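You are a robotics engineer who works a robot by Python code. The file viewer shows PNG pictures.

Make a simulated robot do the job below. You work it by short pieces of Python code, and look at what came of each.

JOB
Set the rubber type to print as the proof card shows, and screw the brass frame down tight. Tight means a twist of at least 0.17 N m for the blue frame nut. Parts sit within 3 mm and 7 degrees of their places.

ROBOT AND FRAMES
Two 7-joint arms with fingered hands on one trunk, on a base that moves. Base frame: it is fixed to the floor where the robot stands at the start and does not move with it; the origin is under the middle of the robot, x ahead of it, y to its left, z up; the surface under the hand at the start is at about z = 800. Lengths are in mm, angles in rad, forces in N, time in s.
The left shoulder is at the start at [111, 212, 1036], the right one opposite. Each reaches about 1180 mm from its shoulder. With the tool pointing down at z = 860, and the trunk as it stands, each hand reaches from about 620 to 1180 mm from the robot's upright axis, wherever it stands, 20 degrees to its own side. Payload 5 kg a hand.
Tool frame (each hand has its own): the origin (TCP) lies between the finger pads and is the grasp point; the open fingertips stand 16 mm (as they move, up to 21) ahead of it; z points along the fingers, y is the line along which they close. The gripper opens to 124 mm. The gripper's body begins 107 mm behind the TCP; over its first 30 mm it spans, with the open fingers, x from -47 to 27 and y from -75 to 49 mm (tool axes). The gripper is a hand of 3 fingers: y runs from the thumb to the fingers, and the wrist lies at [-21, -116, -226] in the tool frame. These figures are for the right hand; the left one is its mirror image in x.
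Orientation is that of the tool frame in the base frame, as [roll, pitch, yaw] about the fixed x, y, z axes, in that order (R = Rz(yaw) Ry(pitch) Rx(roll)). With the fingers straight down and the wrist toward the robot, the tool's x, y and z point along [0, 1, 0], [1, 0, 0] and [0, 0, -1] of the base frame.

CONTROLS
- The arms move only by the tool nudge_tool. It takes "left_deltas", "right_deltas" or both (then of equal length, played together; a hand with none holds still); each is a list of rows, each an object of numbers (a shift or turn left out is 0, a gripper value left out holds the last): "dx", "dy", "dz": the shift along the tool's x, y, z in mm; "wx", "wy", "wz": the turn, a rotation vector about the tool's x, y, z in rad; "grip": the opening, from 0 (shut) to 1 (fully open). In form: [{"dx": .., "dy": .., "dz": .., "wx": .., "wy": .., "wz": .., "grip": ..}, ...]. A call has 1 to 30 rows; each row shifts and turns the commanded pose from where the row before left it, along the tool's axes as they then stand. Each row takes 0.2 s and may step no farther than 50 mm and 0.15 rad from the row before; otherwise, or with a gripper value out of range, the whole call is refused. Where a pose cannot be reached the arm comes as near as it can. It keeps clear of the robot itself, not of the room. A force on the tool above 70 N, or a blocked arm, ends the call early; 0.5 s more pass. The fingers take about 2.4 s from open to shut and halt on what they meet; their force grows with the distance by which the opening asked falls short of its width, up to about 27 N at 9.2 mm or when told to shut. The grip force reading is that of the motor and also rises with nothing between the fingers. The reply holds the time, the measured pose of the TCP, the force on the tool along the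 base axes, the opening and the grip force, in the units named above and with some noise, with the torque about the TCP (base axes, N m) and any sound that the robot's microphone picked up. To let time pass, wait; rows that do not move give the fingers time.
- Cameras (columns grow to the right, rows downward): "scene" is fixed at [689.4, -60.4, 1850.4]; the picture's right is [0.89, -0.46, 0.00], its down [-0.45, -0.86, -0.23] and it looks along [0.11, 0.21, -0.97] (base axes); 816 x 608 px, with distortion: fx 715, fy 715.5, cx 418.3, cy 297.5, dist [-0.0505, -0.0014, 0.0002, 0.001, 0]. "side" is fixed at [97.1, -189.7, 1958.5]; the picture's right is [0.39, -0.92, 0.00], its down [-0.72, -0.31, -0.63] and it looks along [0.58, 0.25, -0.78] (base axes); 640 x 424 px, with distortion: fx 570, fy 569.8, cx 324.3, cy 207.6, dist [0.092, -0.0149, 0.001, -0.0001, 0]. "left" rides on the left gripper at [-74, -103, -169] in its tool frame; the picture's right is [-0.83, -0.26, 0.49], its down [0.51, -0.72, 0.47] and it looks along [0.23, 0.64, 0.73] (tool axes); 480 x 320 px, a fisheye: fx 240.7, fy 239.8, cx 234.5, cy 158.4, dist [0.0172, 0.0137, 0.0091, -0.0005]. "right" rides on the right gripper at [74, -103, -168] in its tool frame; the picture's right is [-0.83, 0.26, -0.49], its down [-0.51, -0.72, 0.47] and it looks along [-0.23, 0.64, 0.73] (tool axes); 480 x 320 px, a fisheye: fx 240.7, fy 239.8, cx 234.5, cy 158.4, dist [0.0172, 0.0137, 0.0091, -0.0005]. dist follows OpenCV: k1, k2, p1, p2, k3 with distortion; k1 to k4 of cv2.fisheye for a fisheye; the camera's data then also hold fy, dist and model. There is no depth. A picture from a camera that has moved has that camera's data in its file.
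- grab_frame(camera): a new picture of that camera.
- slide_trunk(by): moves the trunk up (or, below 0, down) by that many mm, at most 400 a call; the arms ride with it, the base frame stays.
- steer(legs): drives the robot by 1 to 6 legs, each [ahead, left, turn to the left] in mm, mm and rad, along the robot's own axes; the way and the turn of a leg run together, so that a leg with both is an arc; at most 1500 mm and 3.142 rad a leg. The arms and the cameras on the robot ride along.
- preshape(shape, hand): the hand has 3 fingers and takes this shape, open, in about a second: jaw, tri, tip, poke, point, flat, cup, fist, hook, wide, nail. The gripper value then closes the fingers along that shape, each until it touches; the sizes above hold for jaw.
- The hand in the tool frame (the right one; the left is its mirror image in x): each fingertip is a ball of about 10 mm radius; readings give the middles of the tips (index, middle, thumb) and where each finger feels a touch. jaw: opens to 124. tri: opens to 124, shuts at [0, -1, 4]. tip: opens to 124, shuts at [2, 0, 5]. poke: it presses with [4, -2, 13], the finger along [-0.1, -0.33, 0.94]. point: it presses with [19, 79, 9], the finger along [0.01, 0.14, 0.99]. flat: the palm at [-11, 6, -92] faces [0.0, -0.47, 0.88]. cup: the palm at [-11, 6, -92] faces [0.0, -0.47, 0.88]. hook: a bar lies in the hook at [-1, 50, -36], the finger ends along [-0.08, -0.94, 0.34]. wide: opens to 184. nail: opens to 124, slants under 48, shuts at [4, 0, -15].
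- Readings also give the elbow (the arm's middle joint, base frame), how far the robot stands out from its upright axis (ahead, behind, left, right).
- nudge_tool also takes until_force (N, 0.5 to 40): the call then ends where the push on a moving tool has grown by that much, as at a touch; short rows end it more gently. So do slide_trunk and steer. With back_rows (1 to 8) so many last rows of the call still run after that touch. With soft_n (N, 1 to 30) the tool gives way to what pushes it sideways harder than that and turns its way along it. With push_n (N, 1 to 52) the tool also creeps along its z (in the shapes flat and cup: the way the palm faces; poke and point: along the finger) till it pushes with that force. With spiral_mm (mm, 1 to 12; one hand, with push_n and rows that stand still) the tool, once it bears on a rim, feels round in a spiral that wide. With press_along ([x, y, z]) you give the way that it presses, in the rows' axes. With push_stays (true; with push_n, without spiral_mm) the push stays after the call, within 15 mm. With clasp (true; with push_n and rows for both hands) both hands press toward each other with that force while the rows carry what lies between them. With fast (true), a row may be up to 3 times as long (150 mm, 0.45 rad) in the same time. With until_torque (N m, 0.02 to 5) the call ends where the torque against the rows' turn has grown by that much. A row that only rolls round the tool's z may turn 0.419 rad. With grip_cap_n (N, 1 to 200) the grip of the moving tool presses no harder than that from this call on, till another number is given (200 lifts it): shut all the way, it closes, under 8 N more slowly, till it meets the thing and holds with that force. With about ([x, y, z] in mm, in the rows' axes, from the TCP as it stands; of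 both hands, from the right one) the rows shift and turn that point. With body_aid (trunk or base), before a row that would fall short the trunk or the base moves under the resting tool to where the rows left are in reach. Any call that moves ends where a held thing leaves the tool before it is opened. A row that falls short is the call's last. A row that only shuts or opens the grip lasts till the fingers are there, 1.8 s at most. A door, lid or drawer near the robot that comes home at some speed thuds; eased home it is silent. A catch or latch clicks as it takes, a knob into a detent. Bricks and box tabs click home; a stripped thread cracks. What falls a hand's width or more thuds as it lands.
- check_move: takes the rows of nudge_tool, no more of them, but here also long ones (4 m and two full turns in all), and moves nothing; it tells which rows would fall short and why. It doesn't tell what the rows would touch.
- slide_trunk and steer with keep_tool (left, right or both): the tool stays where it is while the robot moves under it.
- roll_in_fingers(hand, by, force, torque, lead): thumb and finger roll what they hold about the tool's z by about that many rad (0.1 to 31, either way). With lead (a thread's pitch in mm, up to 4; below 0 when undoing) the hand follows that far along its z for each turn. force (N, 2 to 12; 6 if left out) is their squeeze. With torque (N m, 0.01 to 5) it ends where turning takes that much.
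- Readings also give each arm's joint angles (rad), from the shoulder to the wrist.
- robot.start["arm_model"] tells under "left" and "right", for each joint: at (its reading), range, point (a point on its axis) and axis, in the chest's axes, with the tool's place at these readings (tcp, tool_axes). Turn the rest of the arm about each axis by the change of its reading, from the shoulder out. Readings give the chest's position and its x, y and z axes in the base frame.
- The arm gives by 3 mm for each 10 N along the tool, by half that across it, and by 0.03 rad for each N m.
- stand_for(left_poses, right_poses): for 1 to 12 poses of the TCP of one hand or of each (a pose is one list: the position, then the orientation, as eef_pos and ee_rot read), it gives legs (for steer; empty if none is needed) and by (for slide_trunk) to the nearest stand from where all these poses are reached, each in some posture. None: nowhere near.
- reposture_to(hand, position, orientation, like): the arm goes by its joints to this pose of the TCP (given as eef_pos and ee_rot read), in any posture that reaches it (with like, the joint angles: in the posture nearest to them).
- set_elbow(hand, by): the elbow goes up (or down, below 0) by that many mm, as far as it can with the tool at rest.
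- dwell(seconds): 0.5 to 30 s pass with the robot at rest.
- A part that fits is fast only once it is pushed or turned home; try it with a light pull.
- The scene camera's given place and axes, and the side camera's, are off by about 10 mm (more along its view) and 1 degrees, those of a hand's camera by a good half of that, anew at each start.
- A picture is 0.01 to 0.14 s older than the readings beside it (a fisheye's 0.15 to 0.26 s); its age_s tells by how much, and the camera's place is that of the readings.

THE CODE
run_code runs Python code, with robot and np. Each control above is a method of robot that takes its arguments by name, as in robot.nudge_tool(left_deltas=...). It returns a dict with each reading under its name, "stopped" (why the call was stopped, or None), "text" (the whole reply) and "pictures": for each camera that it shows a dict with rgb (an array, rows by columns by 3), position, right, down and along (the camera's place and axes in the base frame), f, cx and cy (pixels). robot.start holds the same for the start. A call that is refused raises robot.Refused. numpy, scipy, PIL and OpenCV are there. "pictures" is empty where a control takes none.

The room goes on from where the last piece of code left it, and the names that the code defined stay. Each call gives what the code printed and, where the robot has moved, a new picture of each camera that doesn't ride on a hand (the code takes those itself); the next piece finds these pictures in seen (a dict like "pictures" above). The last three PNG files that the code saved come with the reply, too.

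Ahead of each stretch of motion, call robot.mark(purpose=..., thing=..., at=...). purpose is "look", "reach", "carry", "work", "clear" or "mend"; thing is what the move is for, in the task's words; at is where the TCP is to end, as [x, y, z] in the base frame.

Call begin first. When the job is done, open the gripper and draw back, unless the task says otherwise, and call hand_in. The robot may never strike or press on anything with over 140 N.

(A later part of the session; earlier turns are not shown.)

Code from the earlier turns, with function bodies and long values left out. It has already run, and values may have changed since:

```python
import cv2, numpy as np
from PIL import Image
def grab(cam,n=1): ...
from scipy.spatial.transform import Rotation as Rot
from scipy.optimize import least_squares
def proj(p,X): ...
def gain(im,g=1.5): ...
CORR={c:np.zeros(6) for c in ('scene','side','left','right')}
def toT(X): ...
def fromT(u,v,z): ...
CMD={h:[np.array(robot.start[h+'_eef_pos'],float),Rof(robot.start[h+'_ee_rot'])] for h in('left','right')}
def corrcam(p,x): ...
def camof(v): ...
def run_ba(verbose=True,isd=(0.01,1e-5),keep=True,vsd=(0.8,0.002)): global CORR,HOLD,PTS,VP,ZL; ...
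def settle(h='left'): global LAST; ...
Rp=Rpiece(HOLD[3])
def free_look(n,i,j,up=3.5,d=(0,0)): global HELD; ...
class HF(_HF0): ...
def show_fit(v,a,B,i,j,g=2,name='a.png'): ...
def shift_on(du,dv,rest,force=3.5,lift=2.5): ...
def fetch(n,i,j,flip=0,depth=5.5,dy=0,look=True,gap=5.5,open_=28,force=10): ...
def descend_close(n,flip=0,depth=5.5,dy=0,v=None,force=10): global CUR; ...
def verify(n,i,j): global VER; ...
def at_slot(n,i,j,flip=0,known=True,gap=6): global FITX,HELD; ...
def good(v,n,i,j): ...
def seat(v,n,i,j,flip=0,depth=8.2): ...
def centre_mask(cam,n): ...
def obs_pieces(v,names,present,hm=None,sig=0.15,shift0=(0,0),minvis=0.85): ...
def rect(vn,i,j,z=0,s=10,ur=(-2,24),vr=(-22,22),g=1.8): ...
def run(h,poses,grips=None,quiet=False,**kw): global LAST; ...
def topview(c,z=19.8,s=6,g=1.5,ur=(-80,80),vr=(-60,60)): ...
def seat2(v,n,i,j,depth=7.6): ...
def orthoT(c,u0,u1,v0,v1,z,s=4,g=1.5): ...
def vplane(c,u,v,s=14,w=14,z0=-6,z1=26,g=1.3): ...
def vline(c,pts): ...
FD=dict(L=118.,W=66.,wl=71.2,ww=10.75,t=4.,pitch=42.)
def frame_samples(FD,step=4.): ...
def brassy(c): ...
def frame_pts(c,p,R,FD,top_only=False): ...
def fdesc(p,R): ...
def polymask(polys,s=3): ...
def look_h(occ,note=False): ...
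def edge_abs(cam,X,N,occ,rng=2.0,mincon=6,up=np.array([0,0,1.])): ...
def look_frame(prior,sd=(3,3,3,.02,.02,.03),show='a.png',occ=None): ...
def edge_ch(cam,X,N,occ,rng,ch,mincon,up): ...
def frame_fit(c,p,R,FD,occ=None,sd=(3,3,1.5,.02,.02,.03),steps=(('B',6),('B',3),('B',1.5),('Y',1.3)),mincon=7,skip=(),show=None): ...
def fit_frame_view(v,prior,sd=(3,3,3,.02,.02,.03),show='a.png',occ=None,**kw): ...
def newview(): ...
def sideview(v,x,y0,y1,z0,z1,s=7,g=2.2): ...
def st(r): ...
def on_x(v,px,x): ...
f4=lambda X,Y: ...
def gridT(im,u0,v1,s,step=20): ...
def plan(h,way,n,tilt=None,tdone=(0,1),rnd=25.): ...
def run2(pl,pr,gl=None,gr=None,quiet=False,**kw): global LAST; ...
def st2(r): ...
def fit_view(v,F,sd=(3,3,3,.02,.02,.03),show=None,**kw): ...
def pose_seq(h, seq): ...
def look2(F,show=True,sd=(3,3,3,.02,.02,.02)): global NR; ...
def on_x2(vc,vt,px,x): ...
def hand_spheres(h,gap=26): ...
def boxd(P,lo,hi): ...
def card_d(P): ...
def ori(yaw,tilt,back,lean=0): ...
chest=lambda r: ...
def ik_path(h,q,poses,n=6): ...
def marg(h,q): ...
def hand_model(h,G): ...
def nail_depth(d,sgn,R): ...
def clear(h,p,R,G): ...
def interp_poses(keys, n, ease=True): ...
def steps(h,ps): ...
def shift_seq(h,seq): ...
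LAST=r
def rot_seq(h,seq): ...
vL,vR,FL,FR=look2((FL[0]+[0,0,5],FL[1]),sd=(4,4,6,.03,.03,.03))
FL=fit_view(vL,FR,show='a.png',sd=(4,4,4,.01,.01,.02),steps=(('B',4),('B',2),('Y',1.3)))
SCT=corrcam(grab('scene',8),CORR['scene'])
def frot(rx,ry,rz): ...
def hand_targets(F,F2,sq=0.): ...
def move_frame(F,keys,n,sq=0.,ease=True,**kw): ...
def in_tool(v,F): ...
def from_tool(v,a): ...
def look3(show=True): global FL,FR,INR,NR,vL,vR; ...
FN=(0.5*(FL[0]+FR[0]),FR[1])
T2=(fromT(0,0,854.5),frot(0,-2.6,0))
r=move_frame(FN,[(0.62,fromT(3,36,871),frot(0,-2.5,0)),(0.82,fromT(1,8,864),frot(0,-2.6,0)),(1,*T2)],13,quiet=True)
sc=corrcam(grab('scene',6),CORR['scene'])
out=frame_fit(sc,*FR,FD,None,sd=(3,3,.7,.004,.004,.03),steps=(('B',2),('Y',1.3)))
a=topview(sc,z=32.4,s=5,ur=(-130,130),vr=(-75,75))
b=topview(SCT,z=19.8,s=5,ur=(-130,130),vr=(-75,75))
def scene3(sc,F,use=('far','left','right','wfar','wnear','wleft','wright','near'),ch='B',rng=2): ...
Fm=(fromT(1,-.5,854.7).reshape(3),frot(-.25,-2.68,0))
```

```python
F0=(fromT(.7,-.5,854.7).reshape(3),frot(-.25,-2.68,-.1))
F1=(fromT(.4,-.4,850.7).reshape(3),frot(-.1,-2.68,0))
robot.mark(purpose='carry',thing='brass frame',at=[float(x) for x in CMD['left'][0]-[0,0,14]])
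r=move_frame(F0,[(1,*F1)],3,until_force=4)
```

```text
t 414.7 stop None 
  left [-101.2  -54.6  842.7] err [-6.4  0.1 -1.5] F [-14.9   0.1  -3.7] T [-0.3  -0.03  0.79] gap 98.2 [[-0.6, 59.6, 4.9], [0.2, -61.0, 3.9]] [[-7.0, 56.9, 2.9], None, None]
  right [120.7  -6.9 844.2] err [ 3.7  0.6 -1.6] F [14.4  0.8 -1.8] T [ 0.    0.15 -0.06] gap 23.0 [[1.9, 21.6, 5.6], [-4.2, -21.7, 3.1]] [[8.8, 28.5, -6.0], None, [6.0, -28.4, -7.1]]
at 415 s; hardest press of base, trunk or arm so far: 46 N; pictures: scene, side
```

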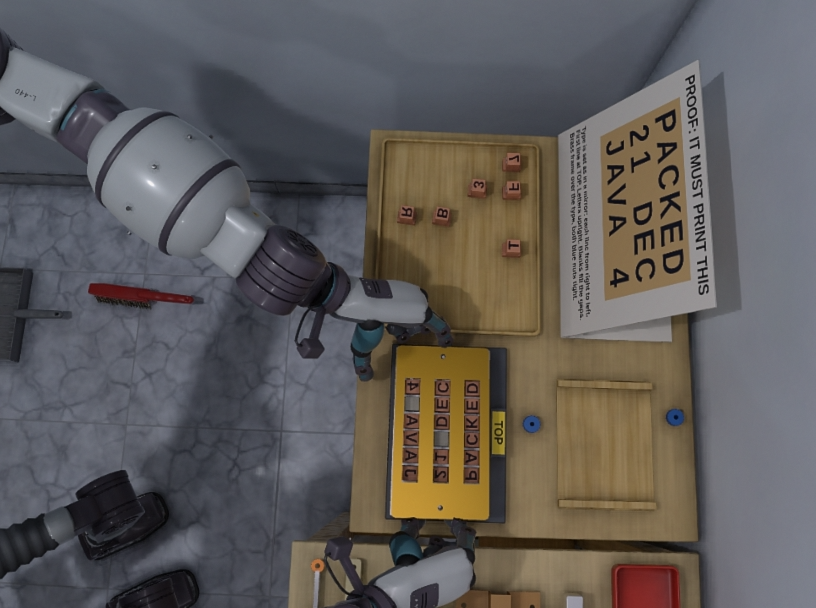

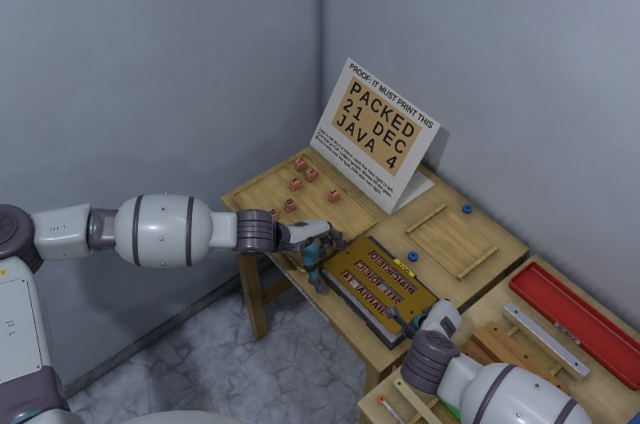

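```python
settle(); st2(LAST)
def chk_frame(show=True):
    global sc,Fm
    look3(show)
    sc=corrcam(grab('scene',8),CORR['scene'])
    rv=(Rot.from_matrix(Rp.T@FL[1]).as_rotvec()+Rot.from_matrix(Rp.T@FR[1]).as_rotvec())/2
    F=(fromT(.5,-.4,(FL[0][2]+FR[0][2])/2).reshape(3),Rp@Rot.from_rotvec([rv[0],rv[1],0]).as_matrix())
    scene3(sc,F,use=('wfar','wnear','wleft','wright'),ch='Y')
    Fm=scene3(sc,F,use=('far','left','right','wfar','wnear','wleft','wright'),ch='Y')
    Image.fromarray(topview(sc,z=Fm[0][2]-HOLD[2]-2,s=6,ur=(-130,130),vr=(-75,75))).save('c.png')
    print('underside above plate at u=-118,-70,0,70,118:',[round(float((Fm[0]+Fm[1]@[u,0,-4])[2]-HOLD[2]),1) for u in(-118,-70,0,70,118)])
chk_frame()
```

```text
t 415.2 stop None 
  left [-101.3  -54.5  842.8] err [-6.5  0.2 -1.4] F [-15.1   0.2  -4.7] T [-0.26 -0.06  0.86] gap 98.4 [[-0.6, 59.8, 5.2], [0.2, -61.0, 3.9]] [[-6.9, 57.1, 2.9], None, None]
  right [121.4  -6.1 843.9] err [ 4.4  1.5 -1.9] F [15.2 -0.1 -2.9] T [ 0.02  0.11 -0.07] gap 23.0 [[1.9, 21.6, 5.6], [-4.2, -21.7, 3.1]] [[8.9, 28.9, -5.6], None, [5.7, -28.4, -6.9]]
R14 frame [  0.4   -1.17 851.75] rot [-0.26 -3.    0.24] 0.42 {'far': (54, 0.04), 'left': (28, -0.02), 'near': (54, -0.1), 'right': (1, 0.7), 'wfar': (84, -0.44), 'wleft': (6, -0.79), 'wnear': (89, -0.12), 'wright': (6, -0.12)} | tips rel. frame [array([117.2,  16.4, -18.4]), array([120.9, -27.3, -18.6])]
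L131 frame [  1.05   0.71 850.99] rot [-0.14 -2.77  0.59] 0.4 {'far': (55, -0.12), 'left': (3, 0.29), 'near': (46, 0.02), 'right': (27, 0.04), 'wfar': (87, -0.36), 'wleft': (6, 0.86), 'wnear': (94, -0.07), 'wright': (6, -0.17)} | tips rel. frame [array([-124.2,    1.9,   -8. ]), array([ -77.7, -109.7,   -6.7])]
[ -0.14  -0.22 851.37] rot [-0.19 -2.89  0.41] {'wfar': (94, -0.4), 'wleft': (6, -0.38), 'wnear': (99, -0.36), 'wright': (6, -0.3)}
[  0.42  -0.26 851.37] rot [-0.19 -2.89  0.38] {'far': (55, -0.04), 'left': (29, -0.14), 'right': (29, 0.1), 'wfar': (92, -0.42), 'wleft': (6, -0.95), 'wnear': (99, -0.29), 'wright': (6, 0.26)}
underside above plate at u=-118,-70,0,70,118: [19.3, 21.7, 25.3, 28.8, 31.2]
at 415 s; hardest press of base, trunk or arm so far: 46 N; pictures: scene, side, b.png, a.png, c.png
```

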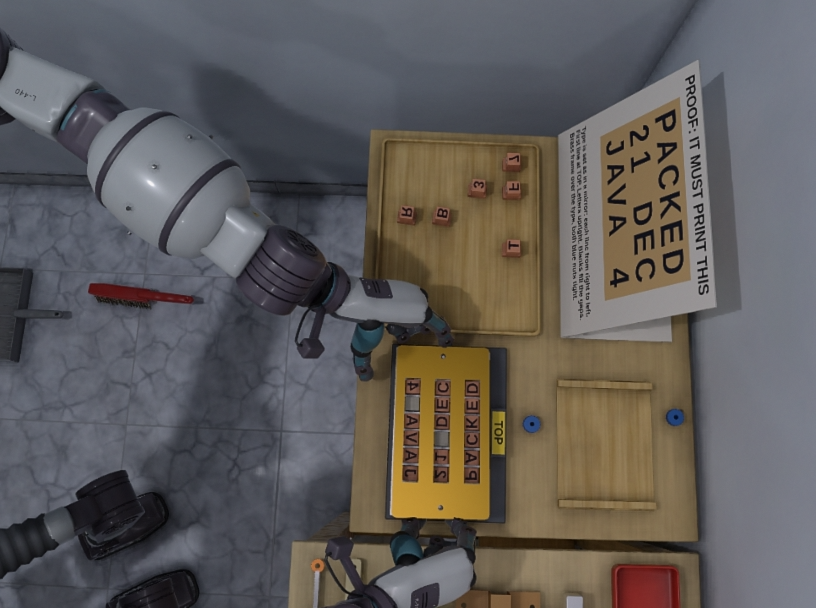

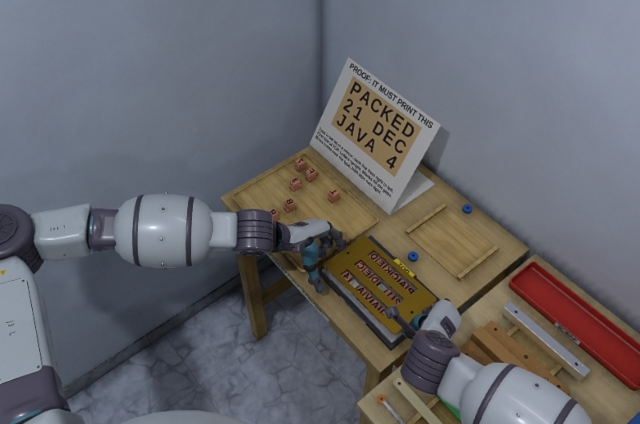

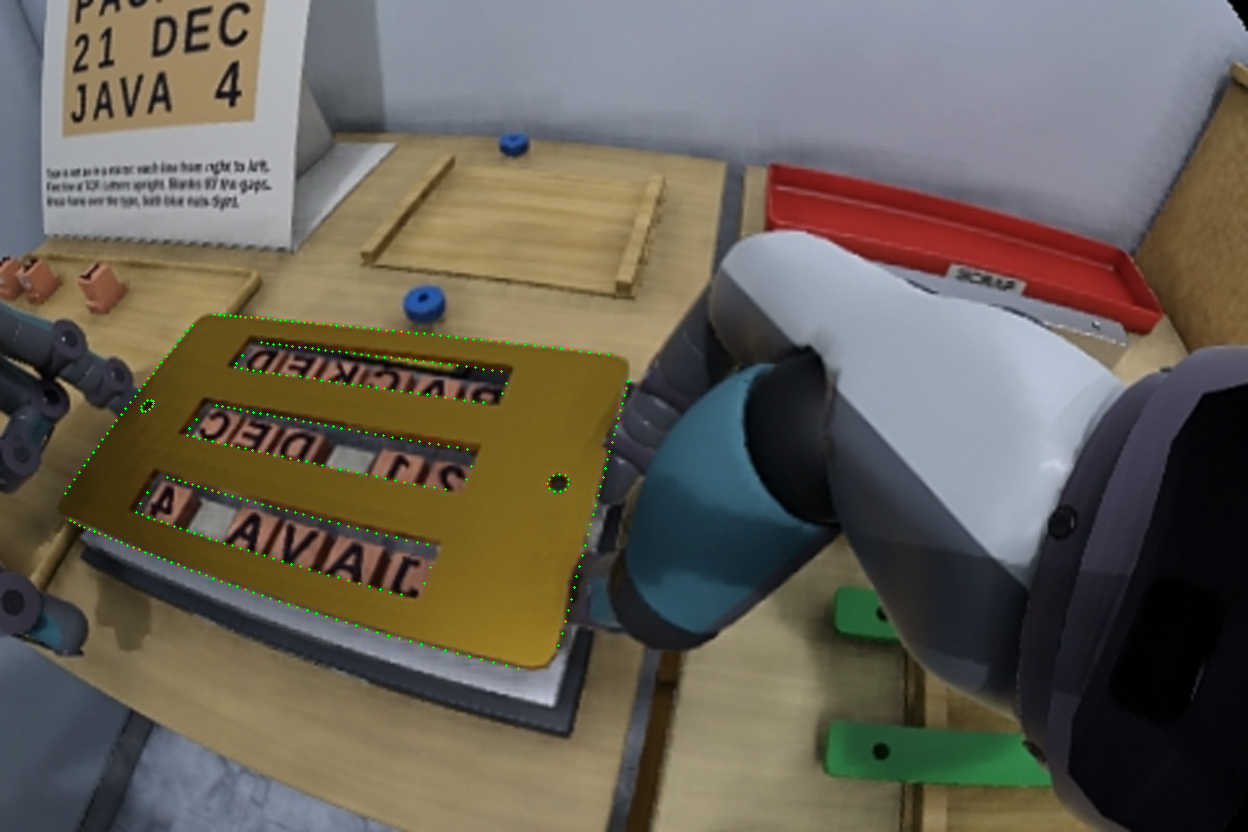

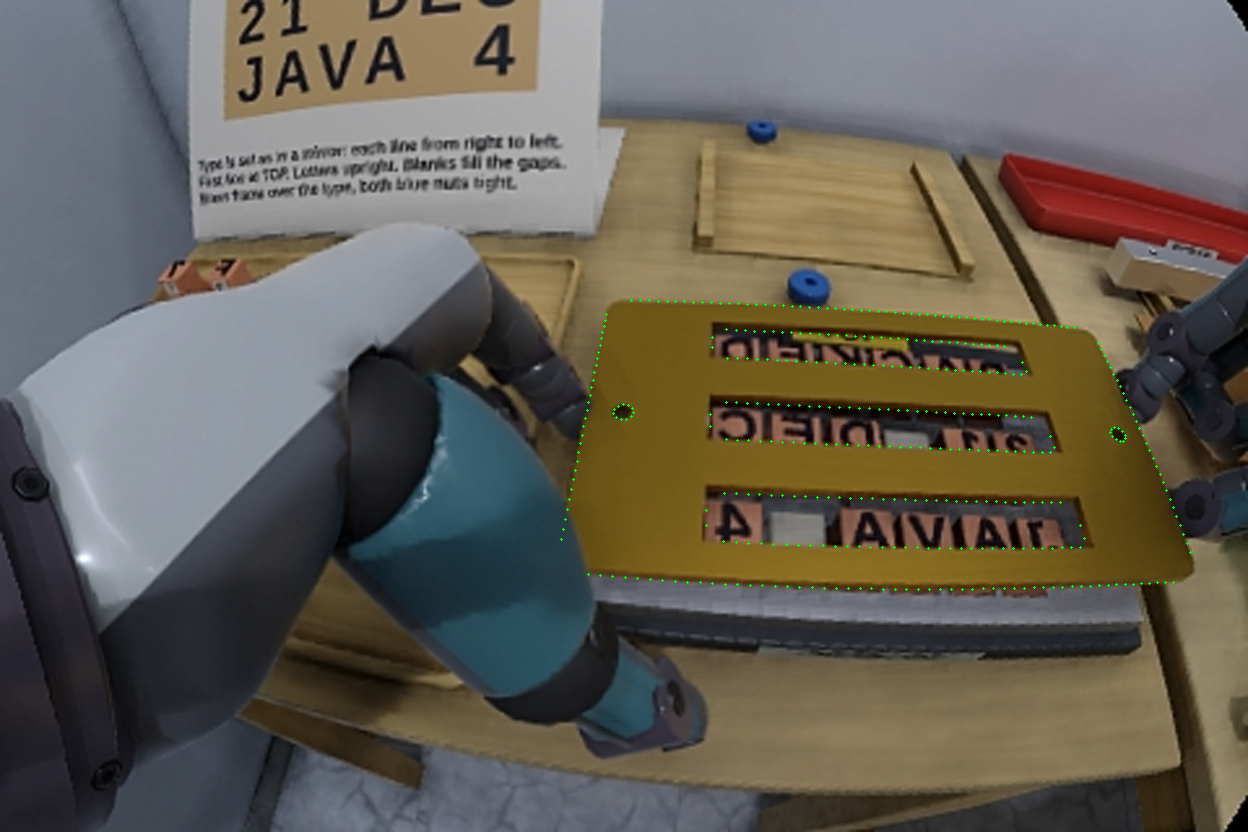

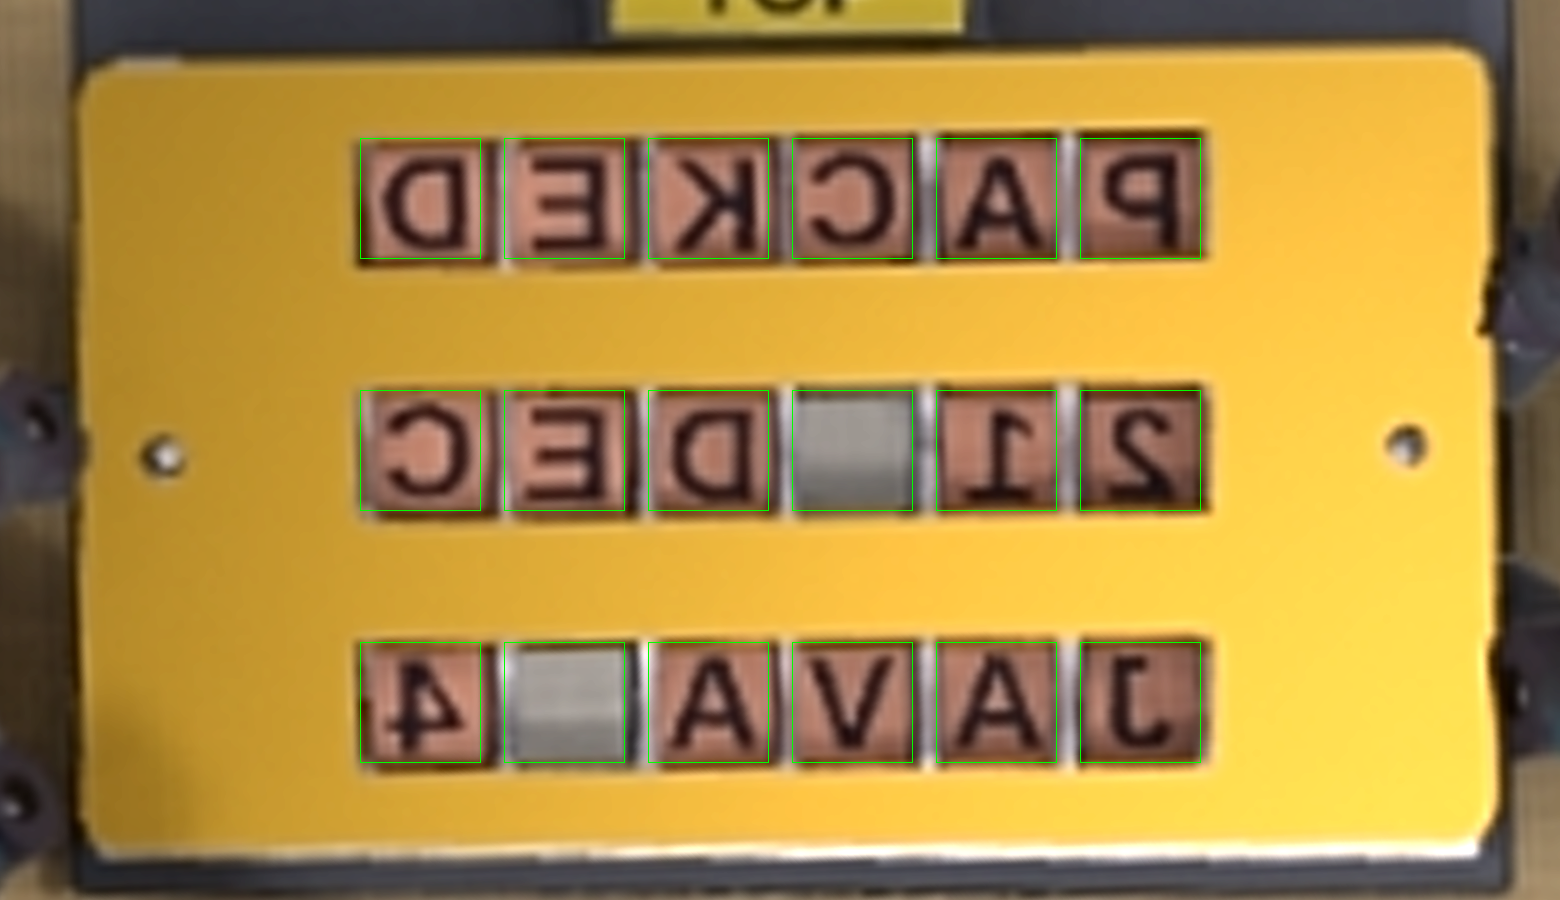

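```python
F0=Fm
F1=(fromT(.3,-.2,850.8).reshape(3),frot(-.1,-2.95,0))
F2=(fromT(.3,-.2,846.8).reshape(3),frot(-.1,-3.25,0))
r=move_frame(F0,[(.3,*F1),(1,*F2)],6,ease=False,until_force=3)
settle(); st2(LAST); chk_frame()
```

```text
t 416.8 stop None 
  left [-100.   -53.3  837.5] err [-5.2  0.6 -1.4] F [-15.7   0.1  -4. ] T [-0.24 -0.1   0.88] gap 101.2 [[0.1, 59.2, 5.2], [0.2, -61.0, 3.9]] [[-6.1, 56.7, 5.2], None, None]
  right [121.9  -8.6 839.6] err [ 5.  -0.2 -2.4] F [15.1  0.2 -2.4] T [-0.    0.16 -0.08] gap 23.0 [[2.3, 23.5, 5.1], [-4.2, -21.7, 3.1]] [[8.9, 28.9, -5.4], None, [6.2, -28.2, -6.7]]
t 417.3 stop None 
  left [-99.9 -53.4 837.6] err [-5.1  0.5 -1.3] F [-15.6   0.3  -4.3] T [-0.25 -0.05  0.86] gap 100.7 [[0.1, 59.2, 5.2], [0.2, -61.0, 3.9]] [[-5.6, 57.2, 4.6], None, None]
  right [121.9  -8.6 839.6] err [ 5.1 -0.3 -2.4] F [15.8 -0.1 -2.9] T [-0.02  0.18 -0.1 ] gap 23.1 [[2.3, 23.5, 5.1], [-4.2, -21.7, 3.1]] [[9.0, 29.3, -5.5], None, [6.1, -28.0, -7.5]]
R15 frame [  1.2   -2.52 847.07] rot [ 0.06 -3.16 -0.32] 0.44 {'far': (52, 0.01), 'left': (29, 0.0), 'near': (55, -0.08), 'right': (1, -0.83), 'wfar': (75, 0.15), 'wleft': (5, -1.56), 'wnear': (96, -0.09), 'wright': (6, -0.16)} | tips rel. frame [array([117. ,  18.2, -17.7]), array([120.7, -27.3, -18.5])]
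L132 frame [  2.92   0.08 845.19] rot [ 0.24 -3.06 -0.08] 0.43 {'far': (55, 0.02), 'left': (3, 0.43), 'near': (51, -0.01), 'right': (28, 0.02), 'wfar': (81, -0.43), 'wleft': (6, 0.22), 'wnear': (94, -0.08), 'wright': (6, -0.18)} | tips rel. frame [array([-125.1,    1.3,   -7.2]), array([ -77. , -108.8,   -4.9])]
[  0.63  -0.67 846.13] rot [ 0.15 -3.11  0.04] {'wfar': (77, -0.5), 'wleft': (2, 0.82), 'wnear': (96, -0.24), 'wright': (6, 0.08)}
[  0.44  -0.52 846.13] rot [ 0.15 -3.11 -0.15] {'far': (55, 0.1), 'left': (29, 0.15), 'right': (29, 0.1), 'wfar': (73, -0.5), 'wleft': (2, 1.05), 'wnear': (91, -0.38), 'wright': (6, -0.07)}
underside above plate at u=-118,-70,0,70,118: [13.6, 16.2, 20.0, 23.8, 26.4]
at 417 s; hardest press of base, trunk or arm so far: 46 N; pictures: scene, side, b.png, a.png, c.png
```

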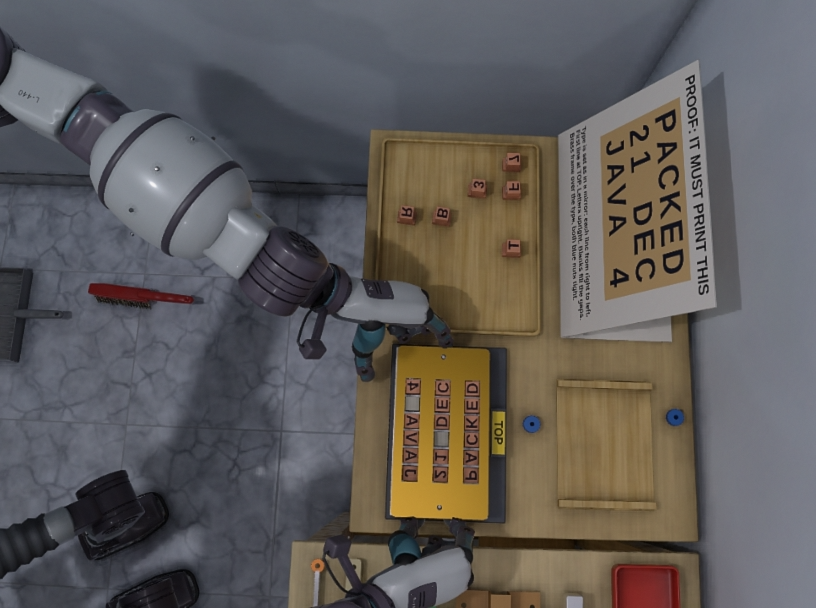

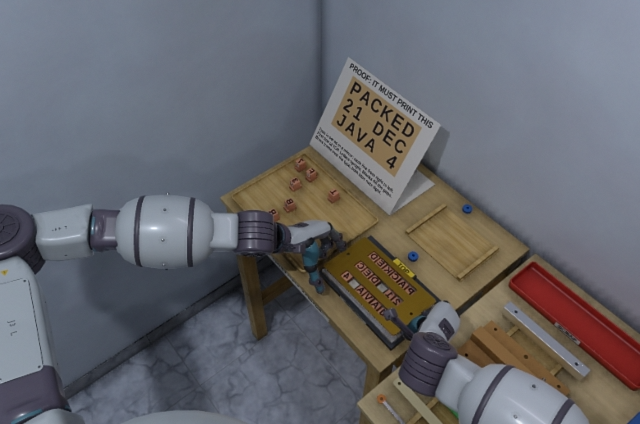

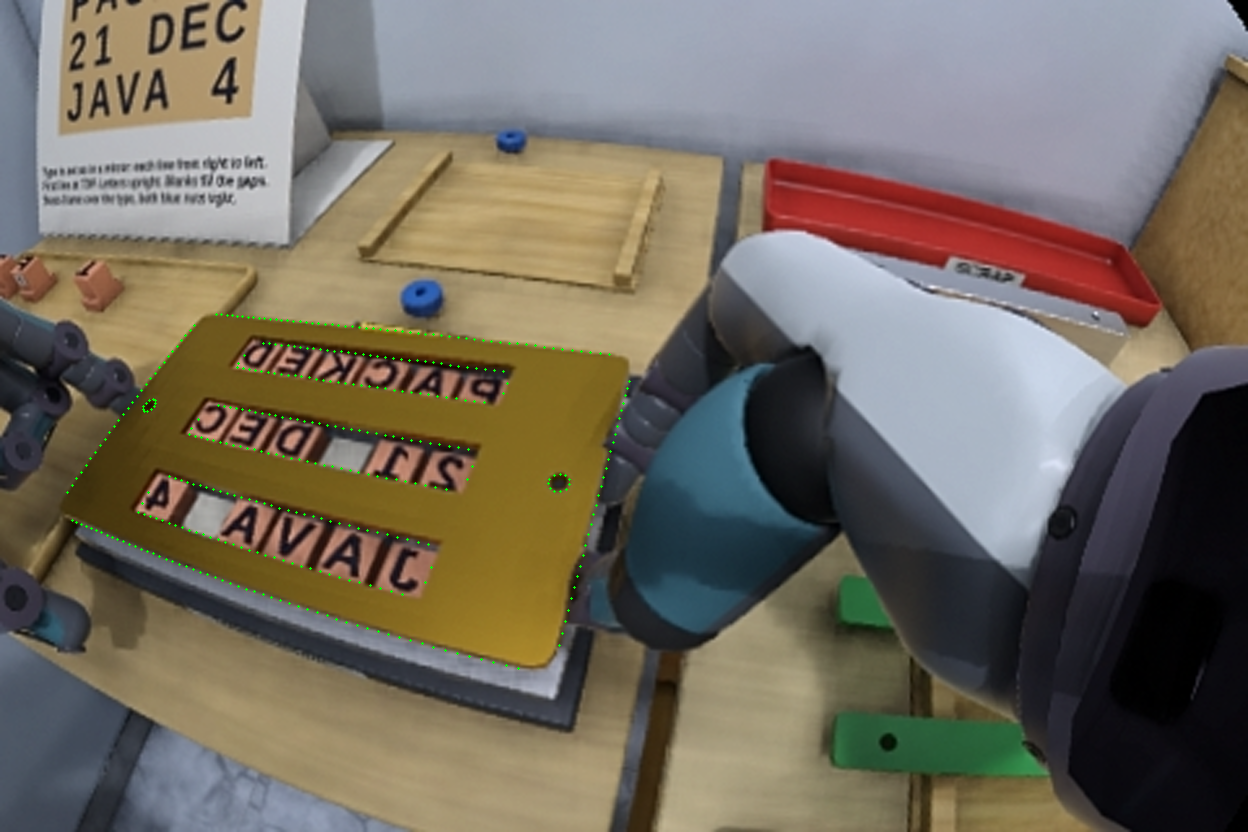

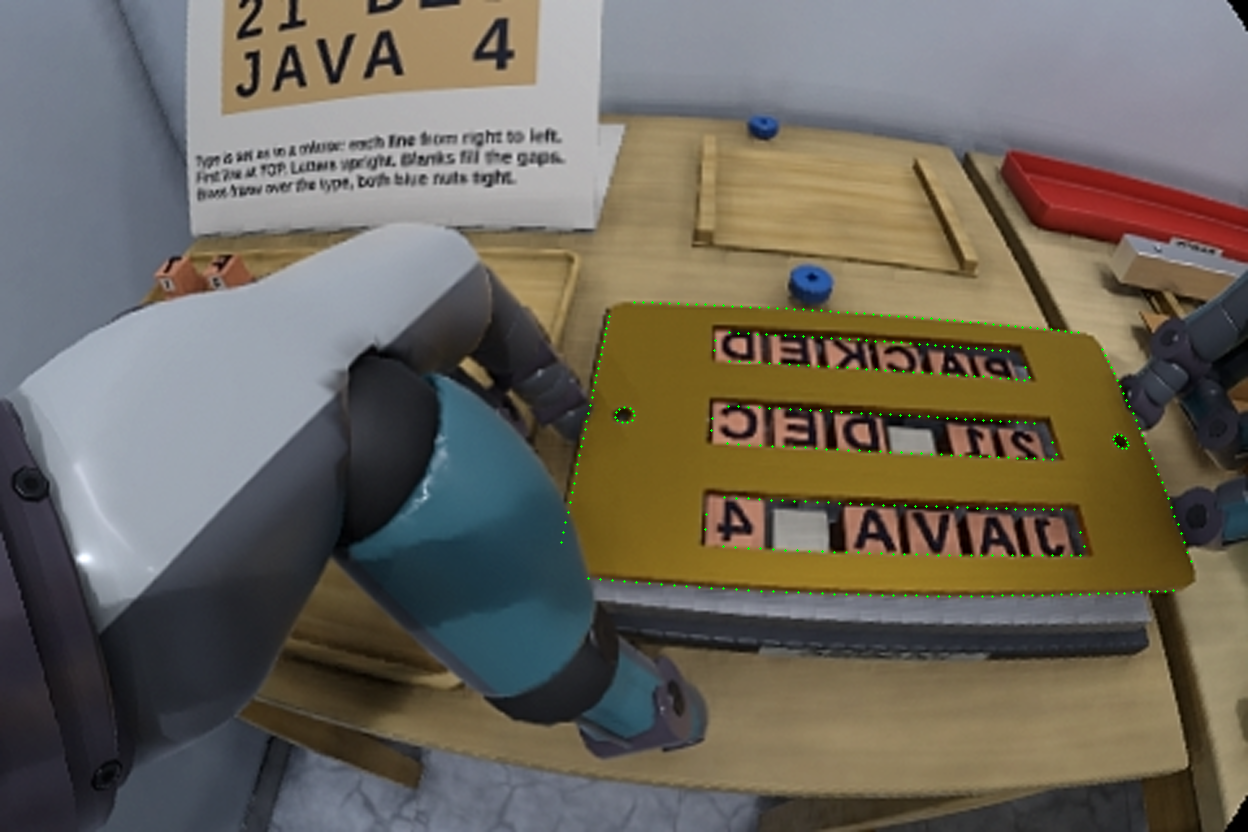

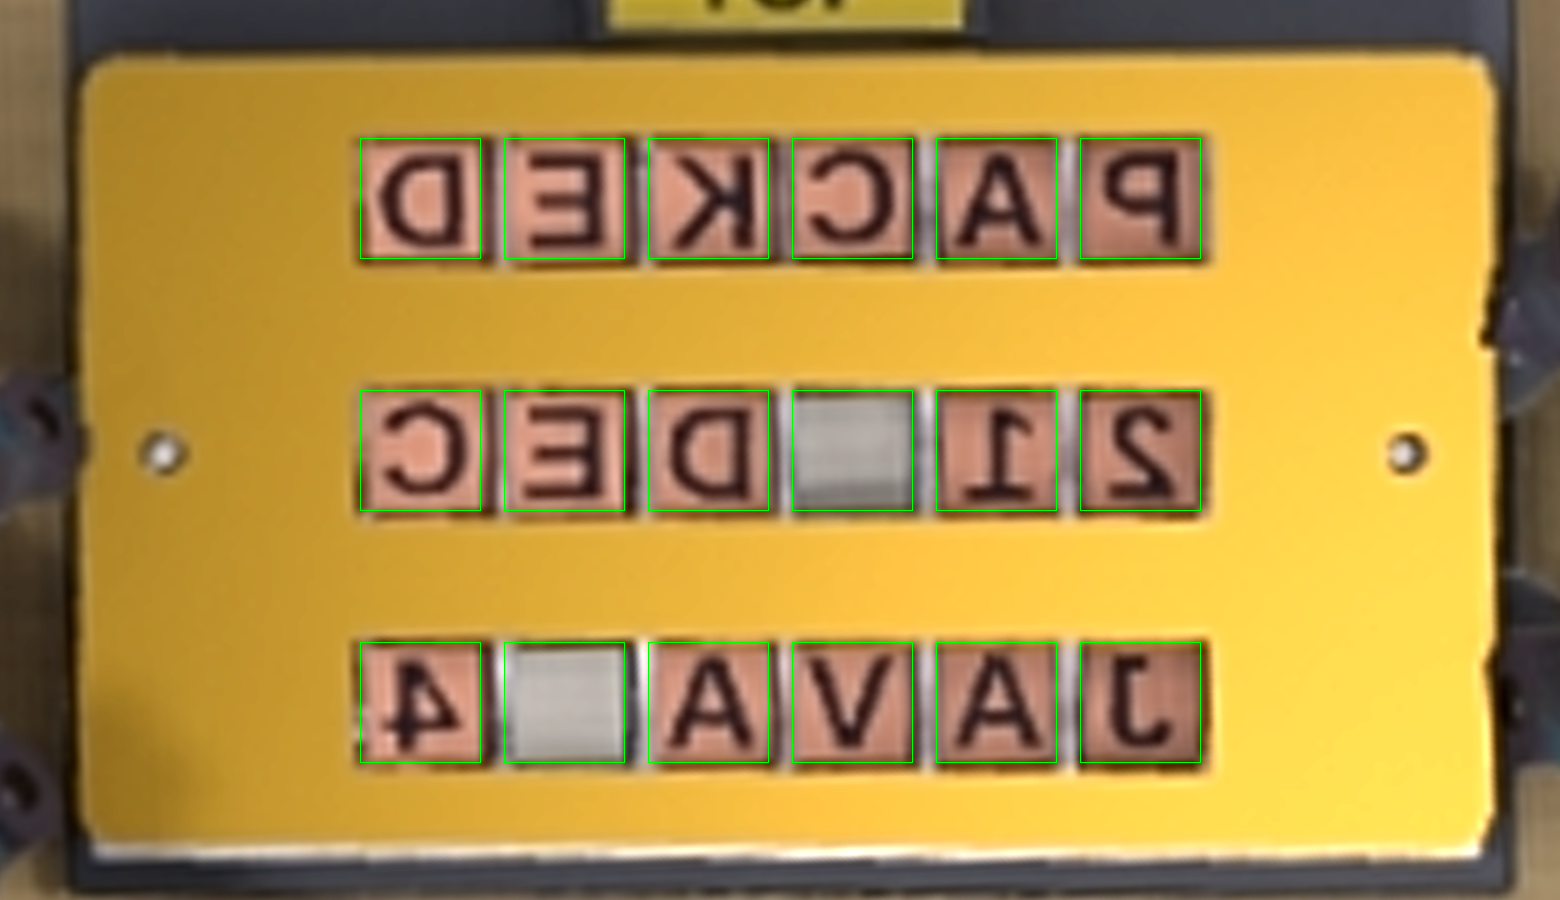

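```python
F0=Fm
F2=(fromT(.4,-.3,842.3).reshape(3),frot(0,-3.35,-.05))
r=move_frame(F0,[(1,*F2)],5,ease=False,until_force=2.5)
settle(); st2(LAST); chk_frame()
```

```text
t 418.6 stop stopped in row 4 (right hand): the force on the tool changed by as much as was asked; the commanded pose now lies on the row's line, as far along as the tool got 
  left [-103.6  -52.7  836.2] err [-8.7  1.2 -0. ] F [-7.9  1.2 -2.3] T [-0.17 -0.01  0.39] gap 98.0 [[-3.1, 57.2, 5.8], [0.2, -61.0, 3.9]] [[-9.0, 53.9, 4.1], None, None]
  right [122.8  -7.3 837.9] err [6.  0.5 0.1] F [ 7.  -0.5 -2.2] T [-0.04  0.03  0.  ] gap 23.1 [[2.3, 22.3, 4.9], [-2.3, -22.5, 3.3]] [[10.0, 27.8, -5.1], None, [4.1, -27.3, -2.5]]
t 419.1 stop None 
  left [-102.7  -53.   835.5] err [-7.9  0.8 -0.7] F [-6.3  0.2 -2.6] T [-0.19 -0.04  0.28] gap 101.0 [[-0.5, 58.3, 5.8], [0.2, -61.0, 3.9]] [[-7.8, 55.0, 4.7], None, None]
  right [122.8  -7.4 837.9] err [5.9 0.4 0.1] F [ 6.3 -0.2 -1.9] T [-0.07 -0.    0.  ] gap 23.1 [[2.3, 22.3, 4.9], [-2.3, -22.5, 3.3]] [[9.5, 27.9, -4.8], None, [2.8, -27.3, 2.4]]
R16 frame [  0.01  -1.23 844.15] rot [-1.02 -2.92 -0.48] 0.52 {'far': (51, 0.18), 'left': (28, -0.03), 'near': (55, -0.07), 'right': (2, -0.46), 'wfar': (79, 0.36), 'wleft': (3, 1.29), 'wnear': (96, -0.14), 'wright': (6, 0.17)} | tips rel. frame [array([119.1,  17.5, -15.7]), array([121.2, -27.5, -16.4])]
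L133 frame [  3.13   0.22 843.06] rot [-1.63 -3.05 -0.16] 0.44 {'far': (54, 0.02), 'left': (5, -0.32), 'near': (53, 0.01), 'right': (29, 0.03), 'wfar': (68, -0.19), 'wleft': (6, 0.12), 'wnear': (93, -0.03), 'wright': (6, 0.06)} | tips rel. frame [array([-127.6,    0.9,   -7.7]), array([ -79.2, -108.2,   -7.8])]
[  0.98  -0.8  843.61] rot [-1.32 -2.99  0.28] {'wfar': (82, -0.41), 'wleft': (6, 0.61), 'wnear': (83, -0.1), 'wright': (6, 0.32)}
[  0.6   -0.3  843.61] rot [-1.33 -2.98 -0.2 ] {'far': (55, 0.37), 'left': (29, 0.32), 'right': (29, 0.12), 'wfar': (69, -0.38), 'wleft': (5, 1.02), 'wnear': (80, -0.45), 'wright': (6, -0.1)}
underside above plate at u=-118,-70,0,70,118: [11.4, 13.9, 17.5, 21.2, 23.7]
at 419 s; hardest press of base, trunk or arm so far: 46 N; pictures: scene, side, b.png, a.png, c.png
```

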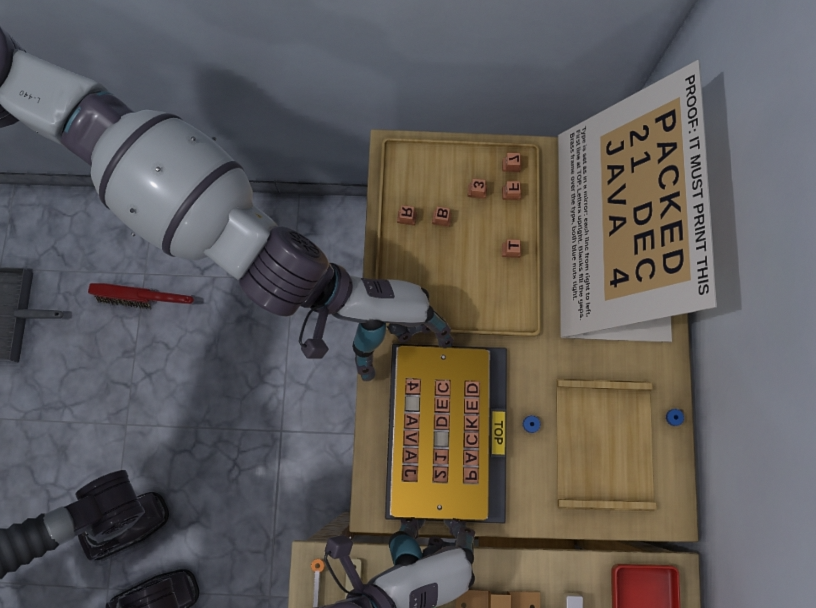

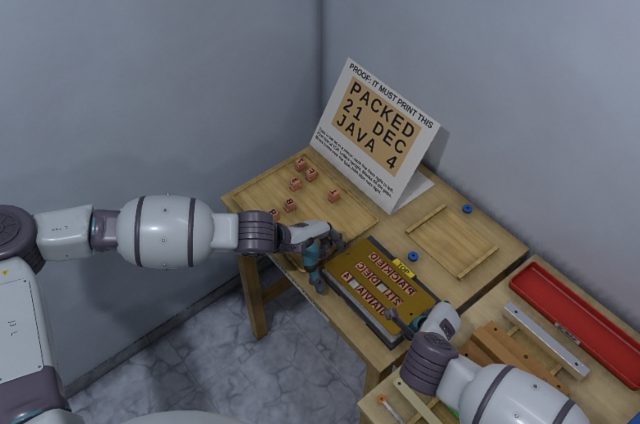

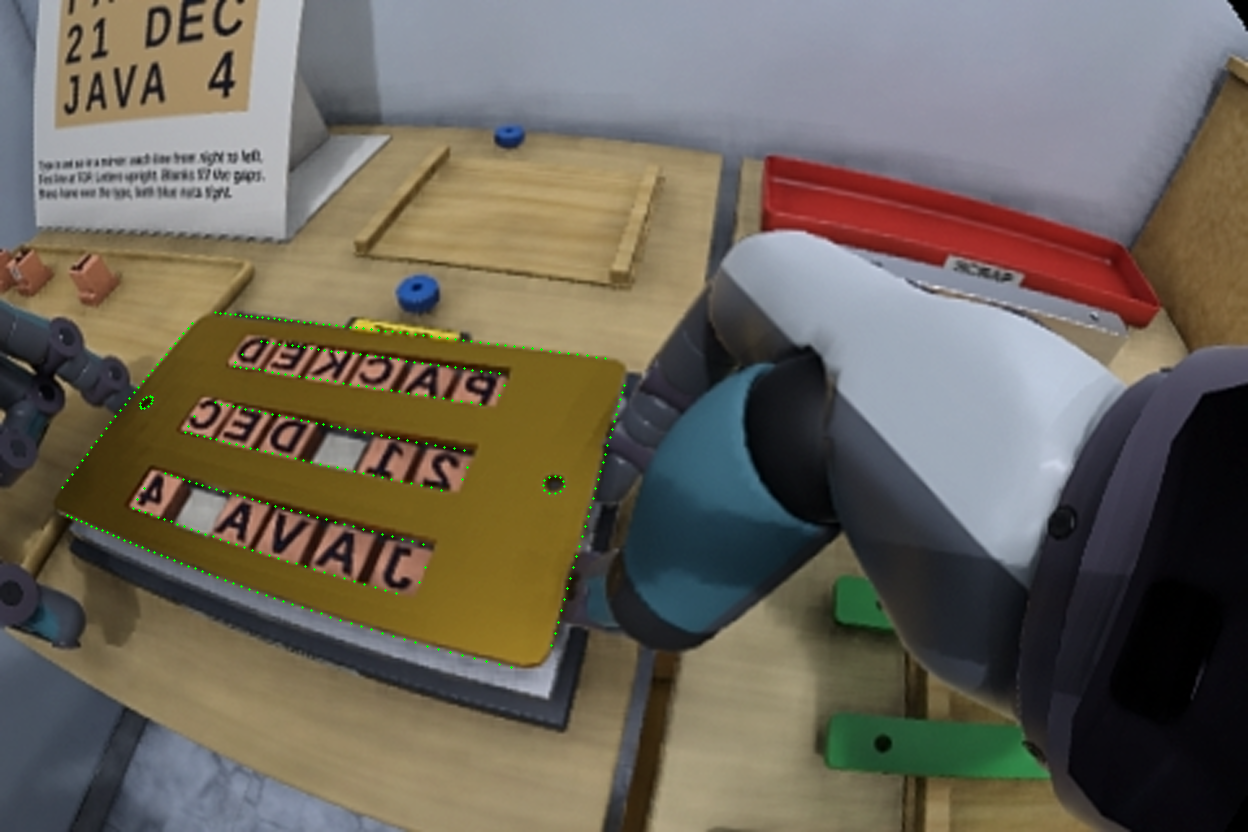

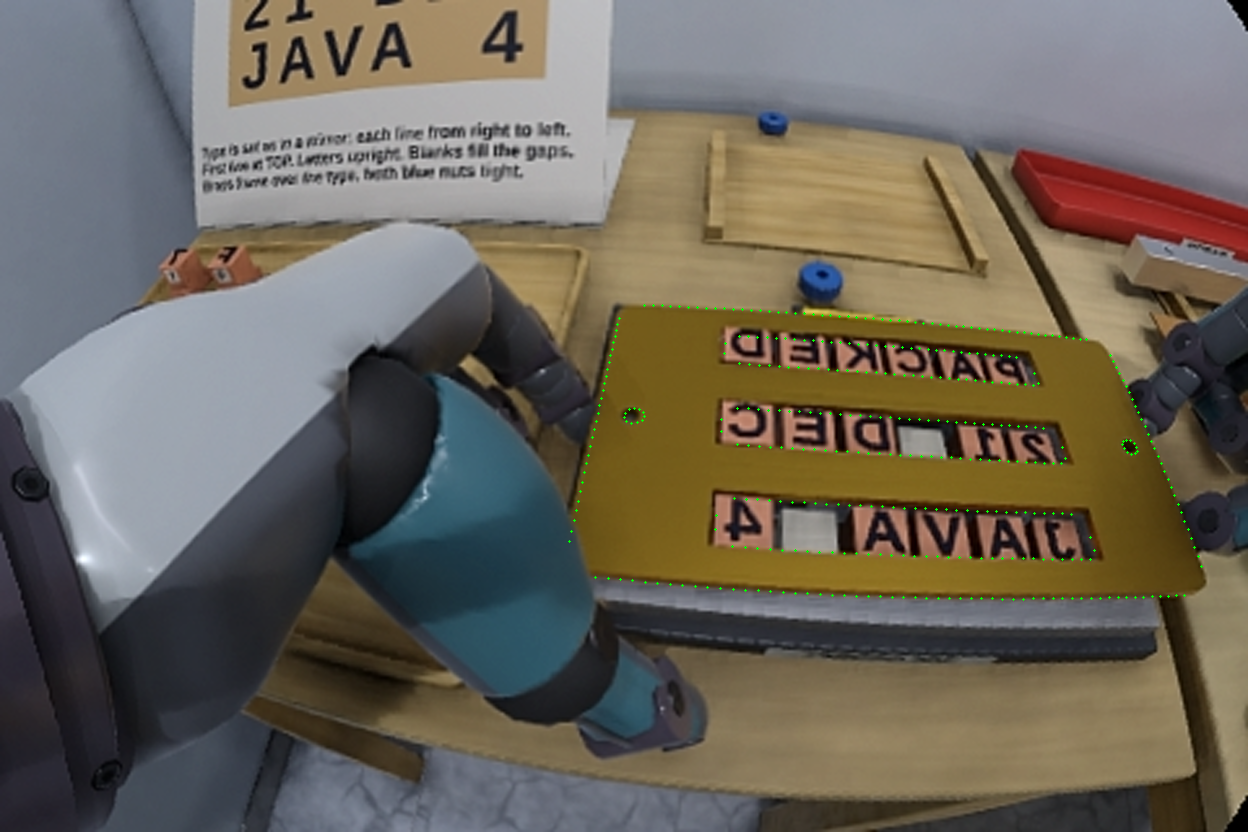

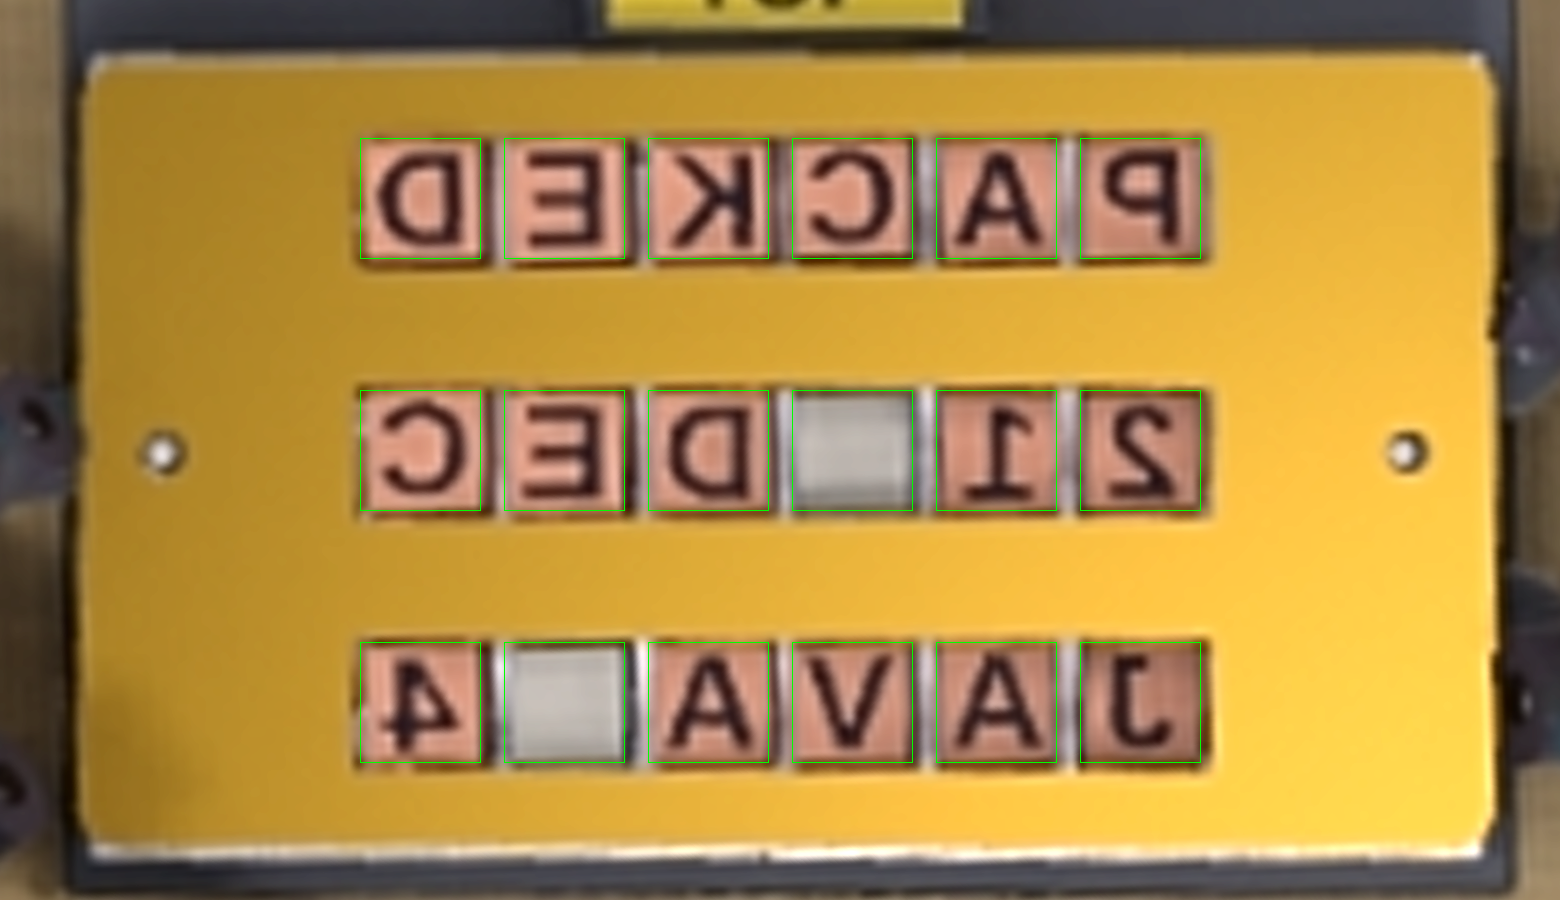

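```python
print(r['text'][:1500])
cR=grab('right',6); cL=grab('left',6)
def zoom(c,box,f=6,g=1.5):
    x0,y0,x1,y1=box; return cv2.resize(gain(c['rgb'][y0:y1,x0:x1],g),None,fx=f,fy=f,interpolation=cv2.INTER_CUBIC)
Image.fromarray(zoom(cR,(15,110,255,280),6)).save('a.png'); Image.fromarray(zoom(cL,(205,105,475,265),6)).save('b.png')
def letter_shift(sc,ref=None):
    ref=SCT if ref is None else ref; s=5; out=np.zeros((3,6,2))
    us=np.arange(-80,80,1/s); vs=np.arange(60,-60,-1/s); U,V=np.meshgrid(us,vs); P=np.array(HOLD[:3])+np.stack([U,V,np.full_like(U,19.8)],-1).reshape(-1,3)@Rp.T
    im=[cv2.remap((c['rgbf']@[.3,.59,.11]).astype(np.float32),*proj(c,P).reshape(*U.shape,2).astype(np.float32).transpose(2,0,1),cv2.INTER_CUBIC) for c in(sc,ref)]
    for i in range(3):
        for j in range(6):
            x,y=int(((j-2.5)*24+80)*s),int((60-(1-i)*42)*s); t=im[1][y-40:y+40,x-38:x+38]; m=cv2.matchTemplate(im[0][y-52:y+52,x-50:x+50],t,cv2.TM_CCOEFF_NORMED)
            m=cv2.resize(m,None,fx=4,fy=4,interpolation=cv2.INTER_CUBIC); yy,xx=np.unravel_index(m.argmax(),m.shape); out[i,j]=((xx+.5)/4-.5-12)/s,-((yy+.5)/4-.5-12)/s
    print('du\n',out[...,0].round(1),'\ndv\n',out[...,1].round(1))
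letter_shift(sc)
```

```text
t: 418.6
left_eef_pos: [763.7, 68.7, 836.2]
left_ee_rot: [-3.102, 0.481, 1.537]
left_contact_force: [4.7, 6.4, -2.3]
left_torque: [0.07, 0.16, 0.39]
left_finger_gap: 98.0
left_finger_force: 0.2
left_shape: tip
left_fingertips: [[-3.1, 57.2, 5.8], [12.5, -3.2, -56.1], [0.2, -61.0, 3.9]]
left_touch: [[-9.0, 53.9, 4.1], -, -]
left_joint angles: [2.436, 0.911, -1.834, 2.018, 1.176, -0.775, 1.428]
left_elbow: [424.8, 568.6, 1090.5]
right_eef_pos: [698.8, -152.9, 837.9]
right_ee_rot: [-3.116, -0.501, 1.008]
right_contact_force: [-3.7, -6.0, -2.2]
right_torque: [0.04, 0.02, 0.0]
right_finger_gap: 23.1
right_finger_force: 1.1
right_shape: tip
right_fingertips: [[2.3, 22.3, 4.9], [-12.8, -4.9, -58.8], [-2.3, -22.5, 3.3]]
right_touch: [[10.0, 27.8, -5.1], -, [4.1, -27.3, -2.5]]
right_joint angles: [2.555, 1.037, -1.958, 2.337, -2.327, 1.201, -0.916]
right_elbow: [370.9, -605.7, 1111.8]
left joints allow a turn about the tool's z of: [0.524, -2.618]
right joints allow a turn about the tool's z of: [4.887, -1.396]
trunk travel left (down, up): [-229.0, 334.0]
robot x, y, heading: [-0.4, 0.5, 0.002]
stands out: [837.0, 302.0, 654.0, 690.0]
chest position: [93.3, 1.1, 1052.9]
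chest axes: [[0.7828, 0.0, -0.6223], [0.0, 1.0, -0.0001], [0.6223, 0.0001, 0.7828]]
hardest press of base, trunk or arm so far: 46 N
stopped in row 4 (right hand): the force on the tool changed by as much as was asked; the commanded pose now lies on the row's line, as far along as the tool got
du
 [[ 0.   0.  -0.   0.   0.   0.1]
 [ 0.1 -0.   0.  -2.5 -0.   0.1]
 [ 0.  -2.   0.   0.   0.   0. ]] 
dv
 [[ 0.   0.  -0.  -0.2 -0.1 -0. ]
 [-0.1  0.   0.  -2.5  0.1 -0. ]
 [-0.  -0.1 -0.   0.  -0.1 -0.1]]
at 419 s; hardest press of base, trunk or arm so far: 46 N; pictures: a.png, b.png
```

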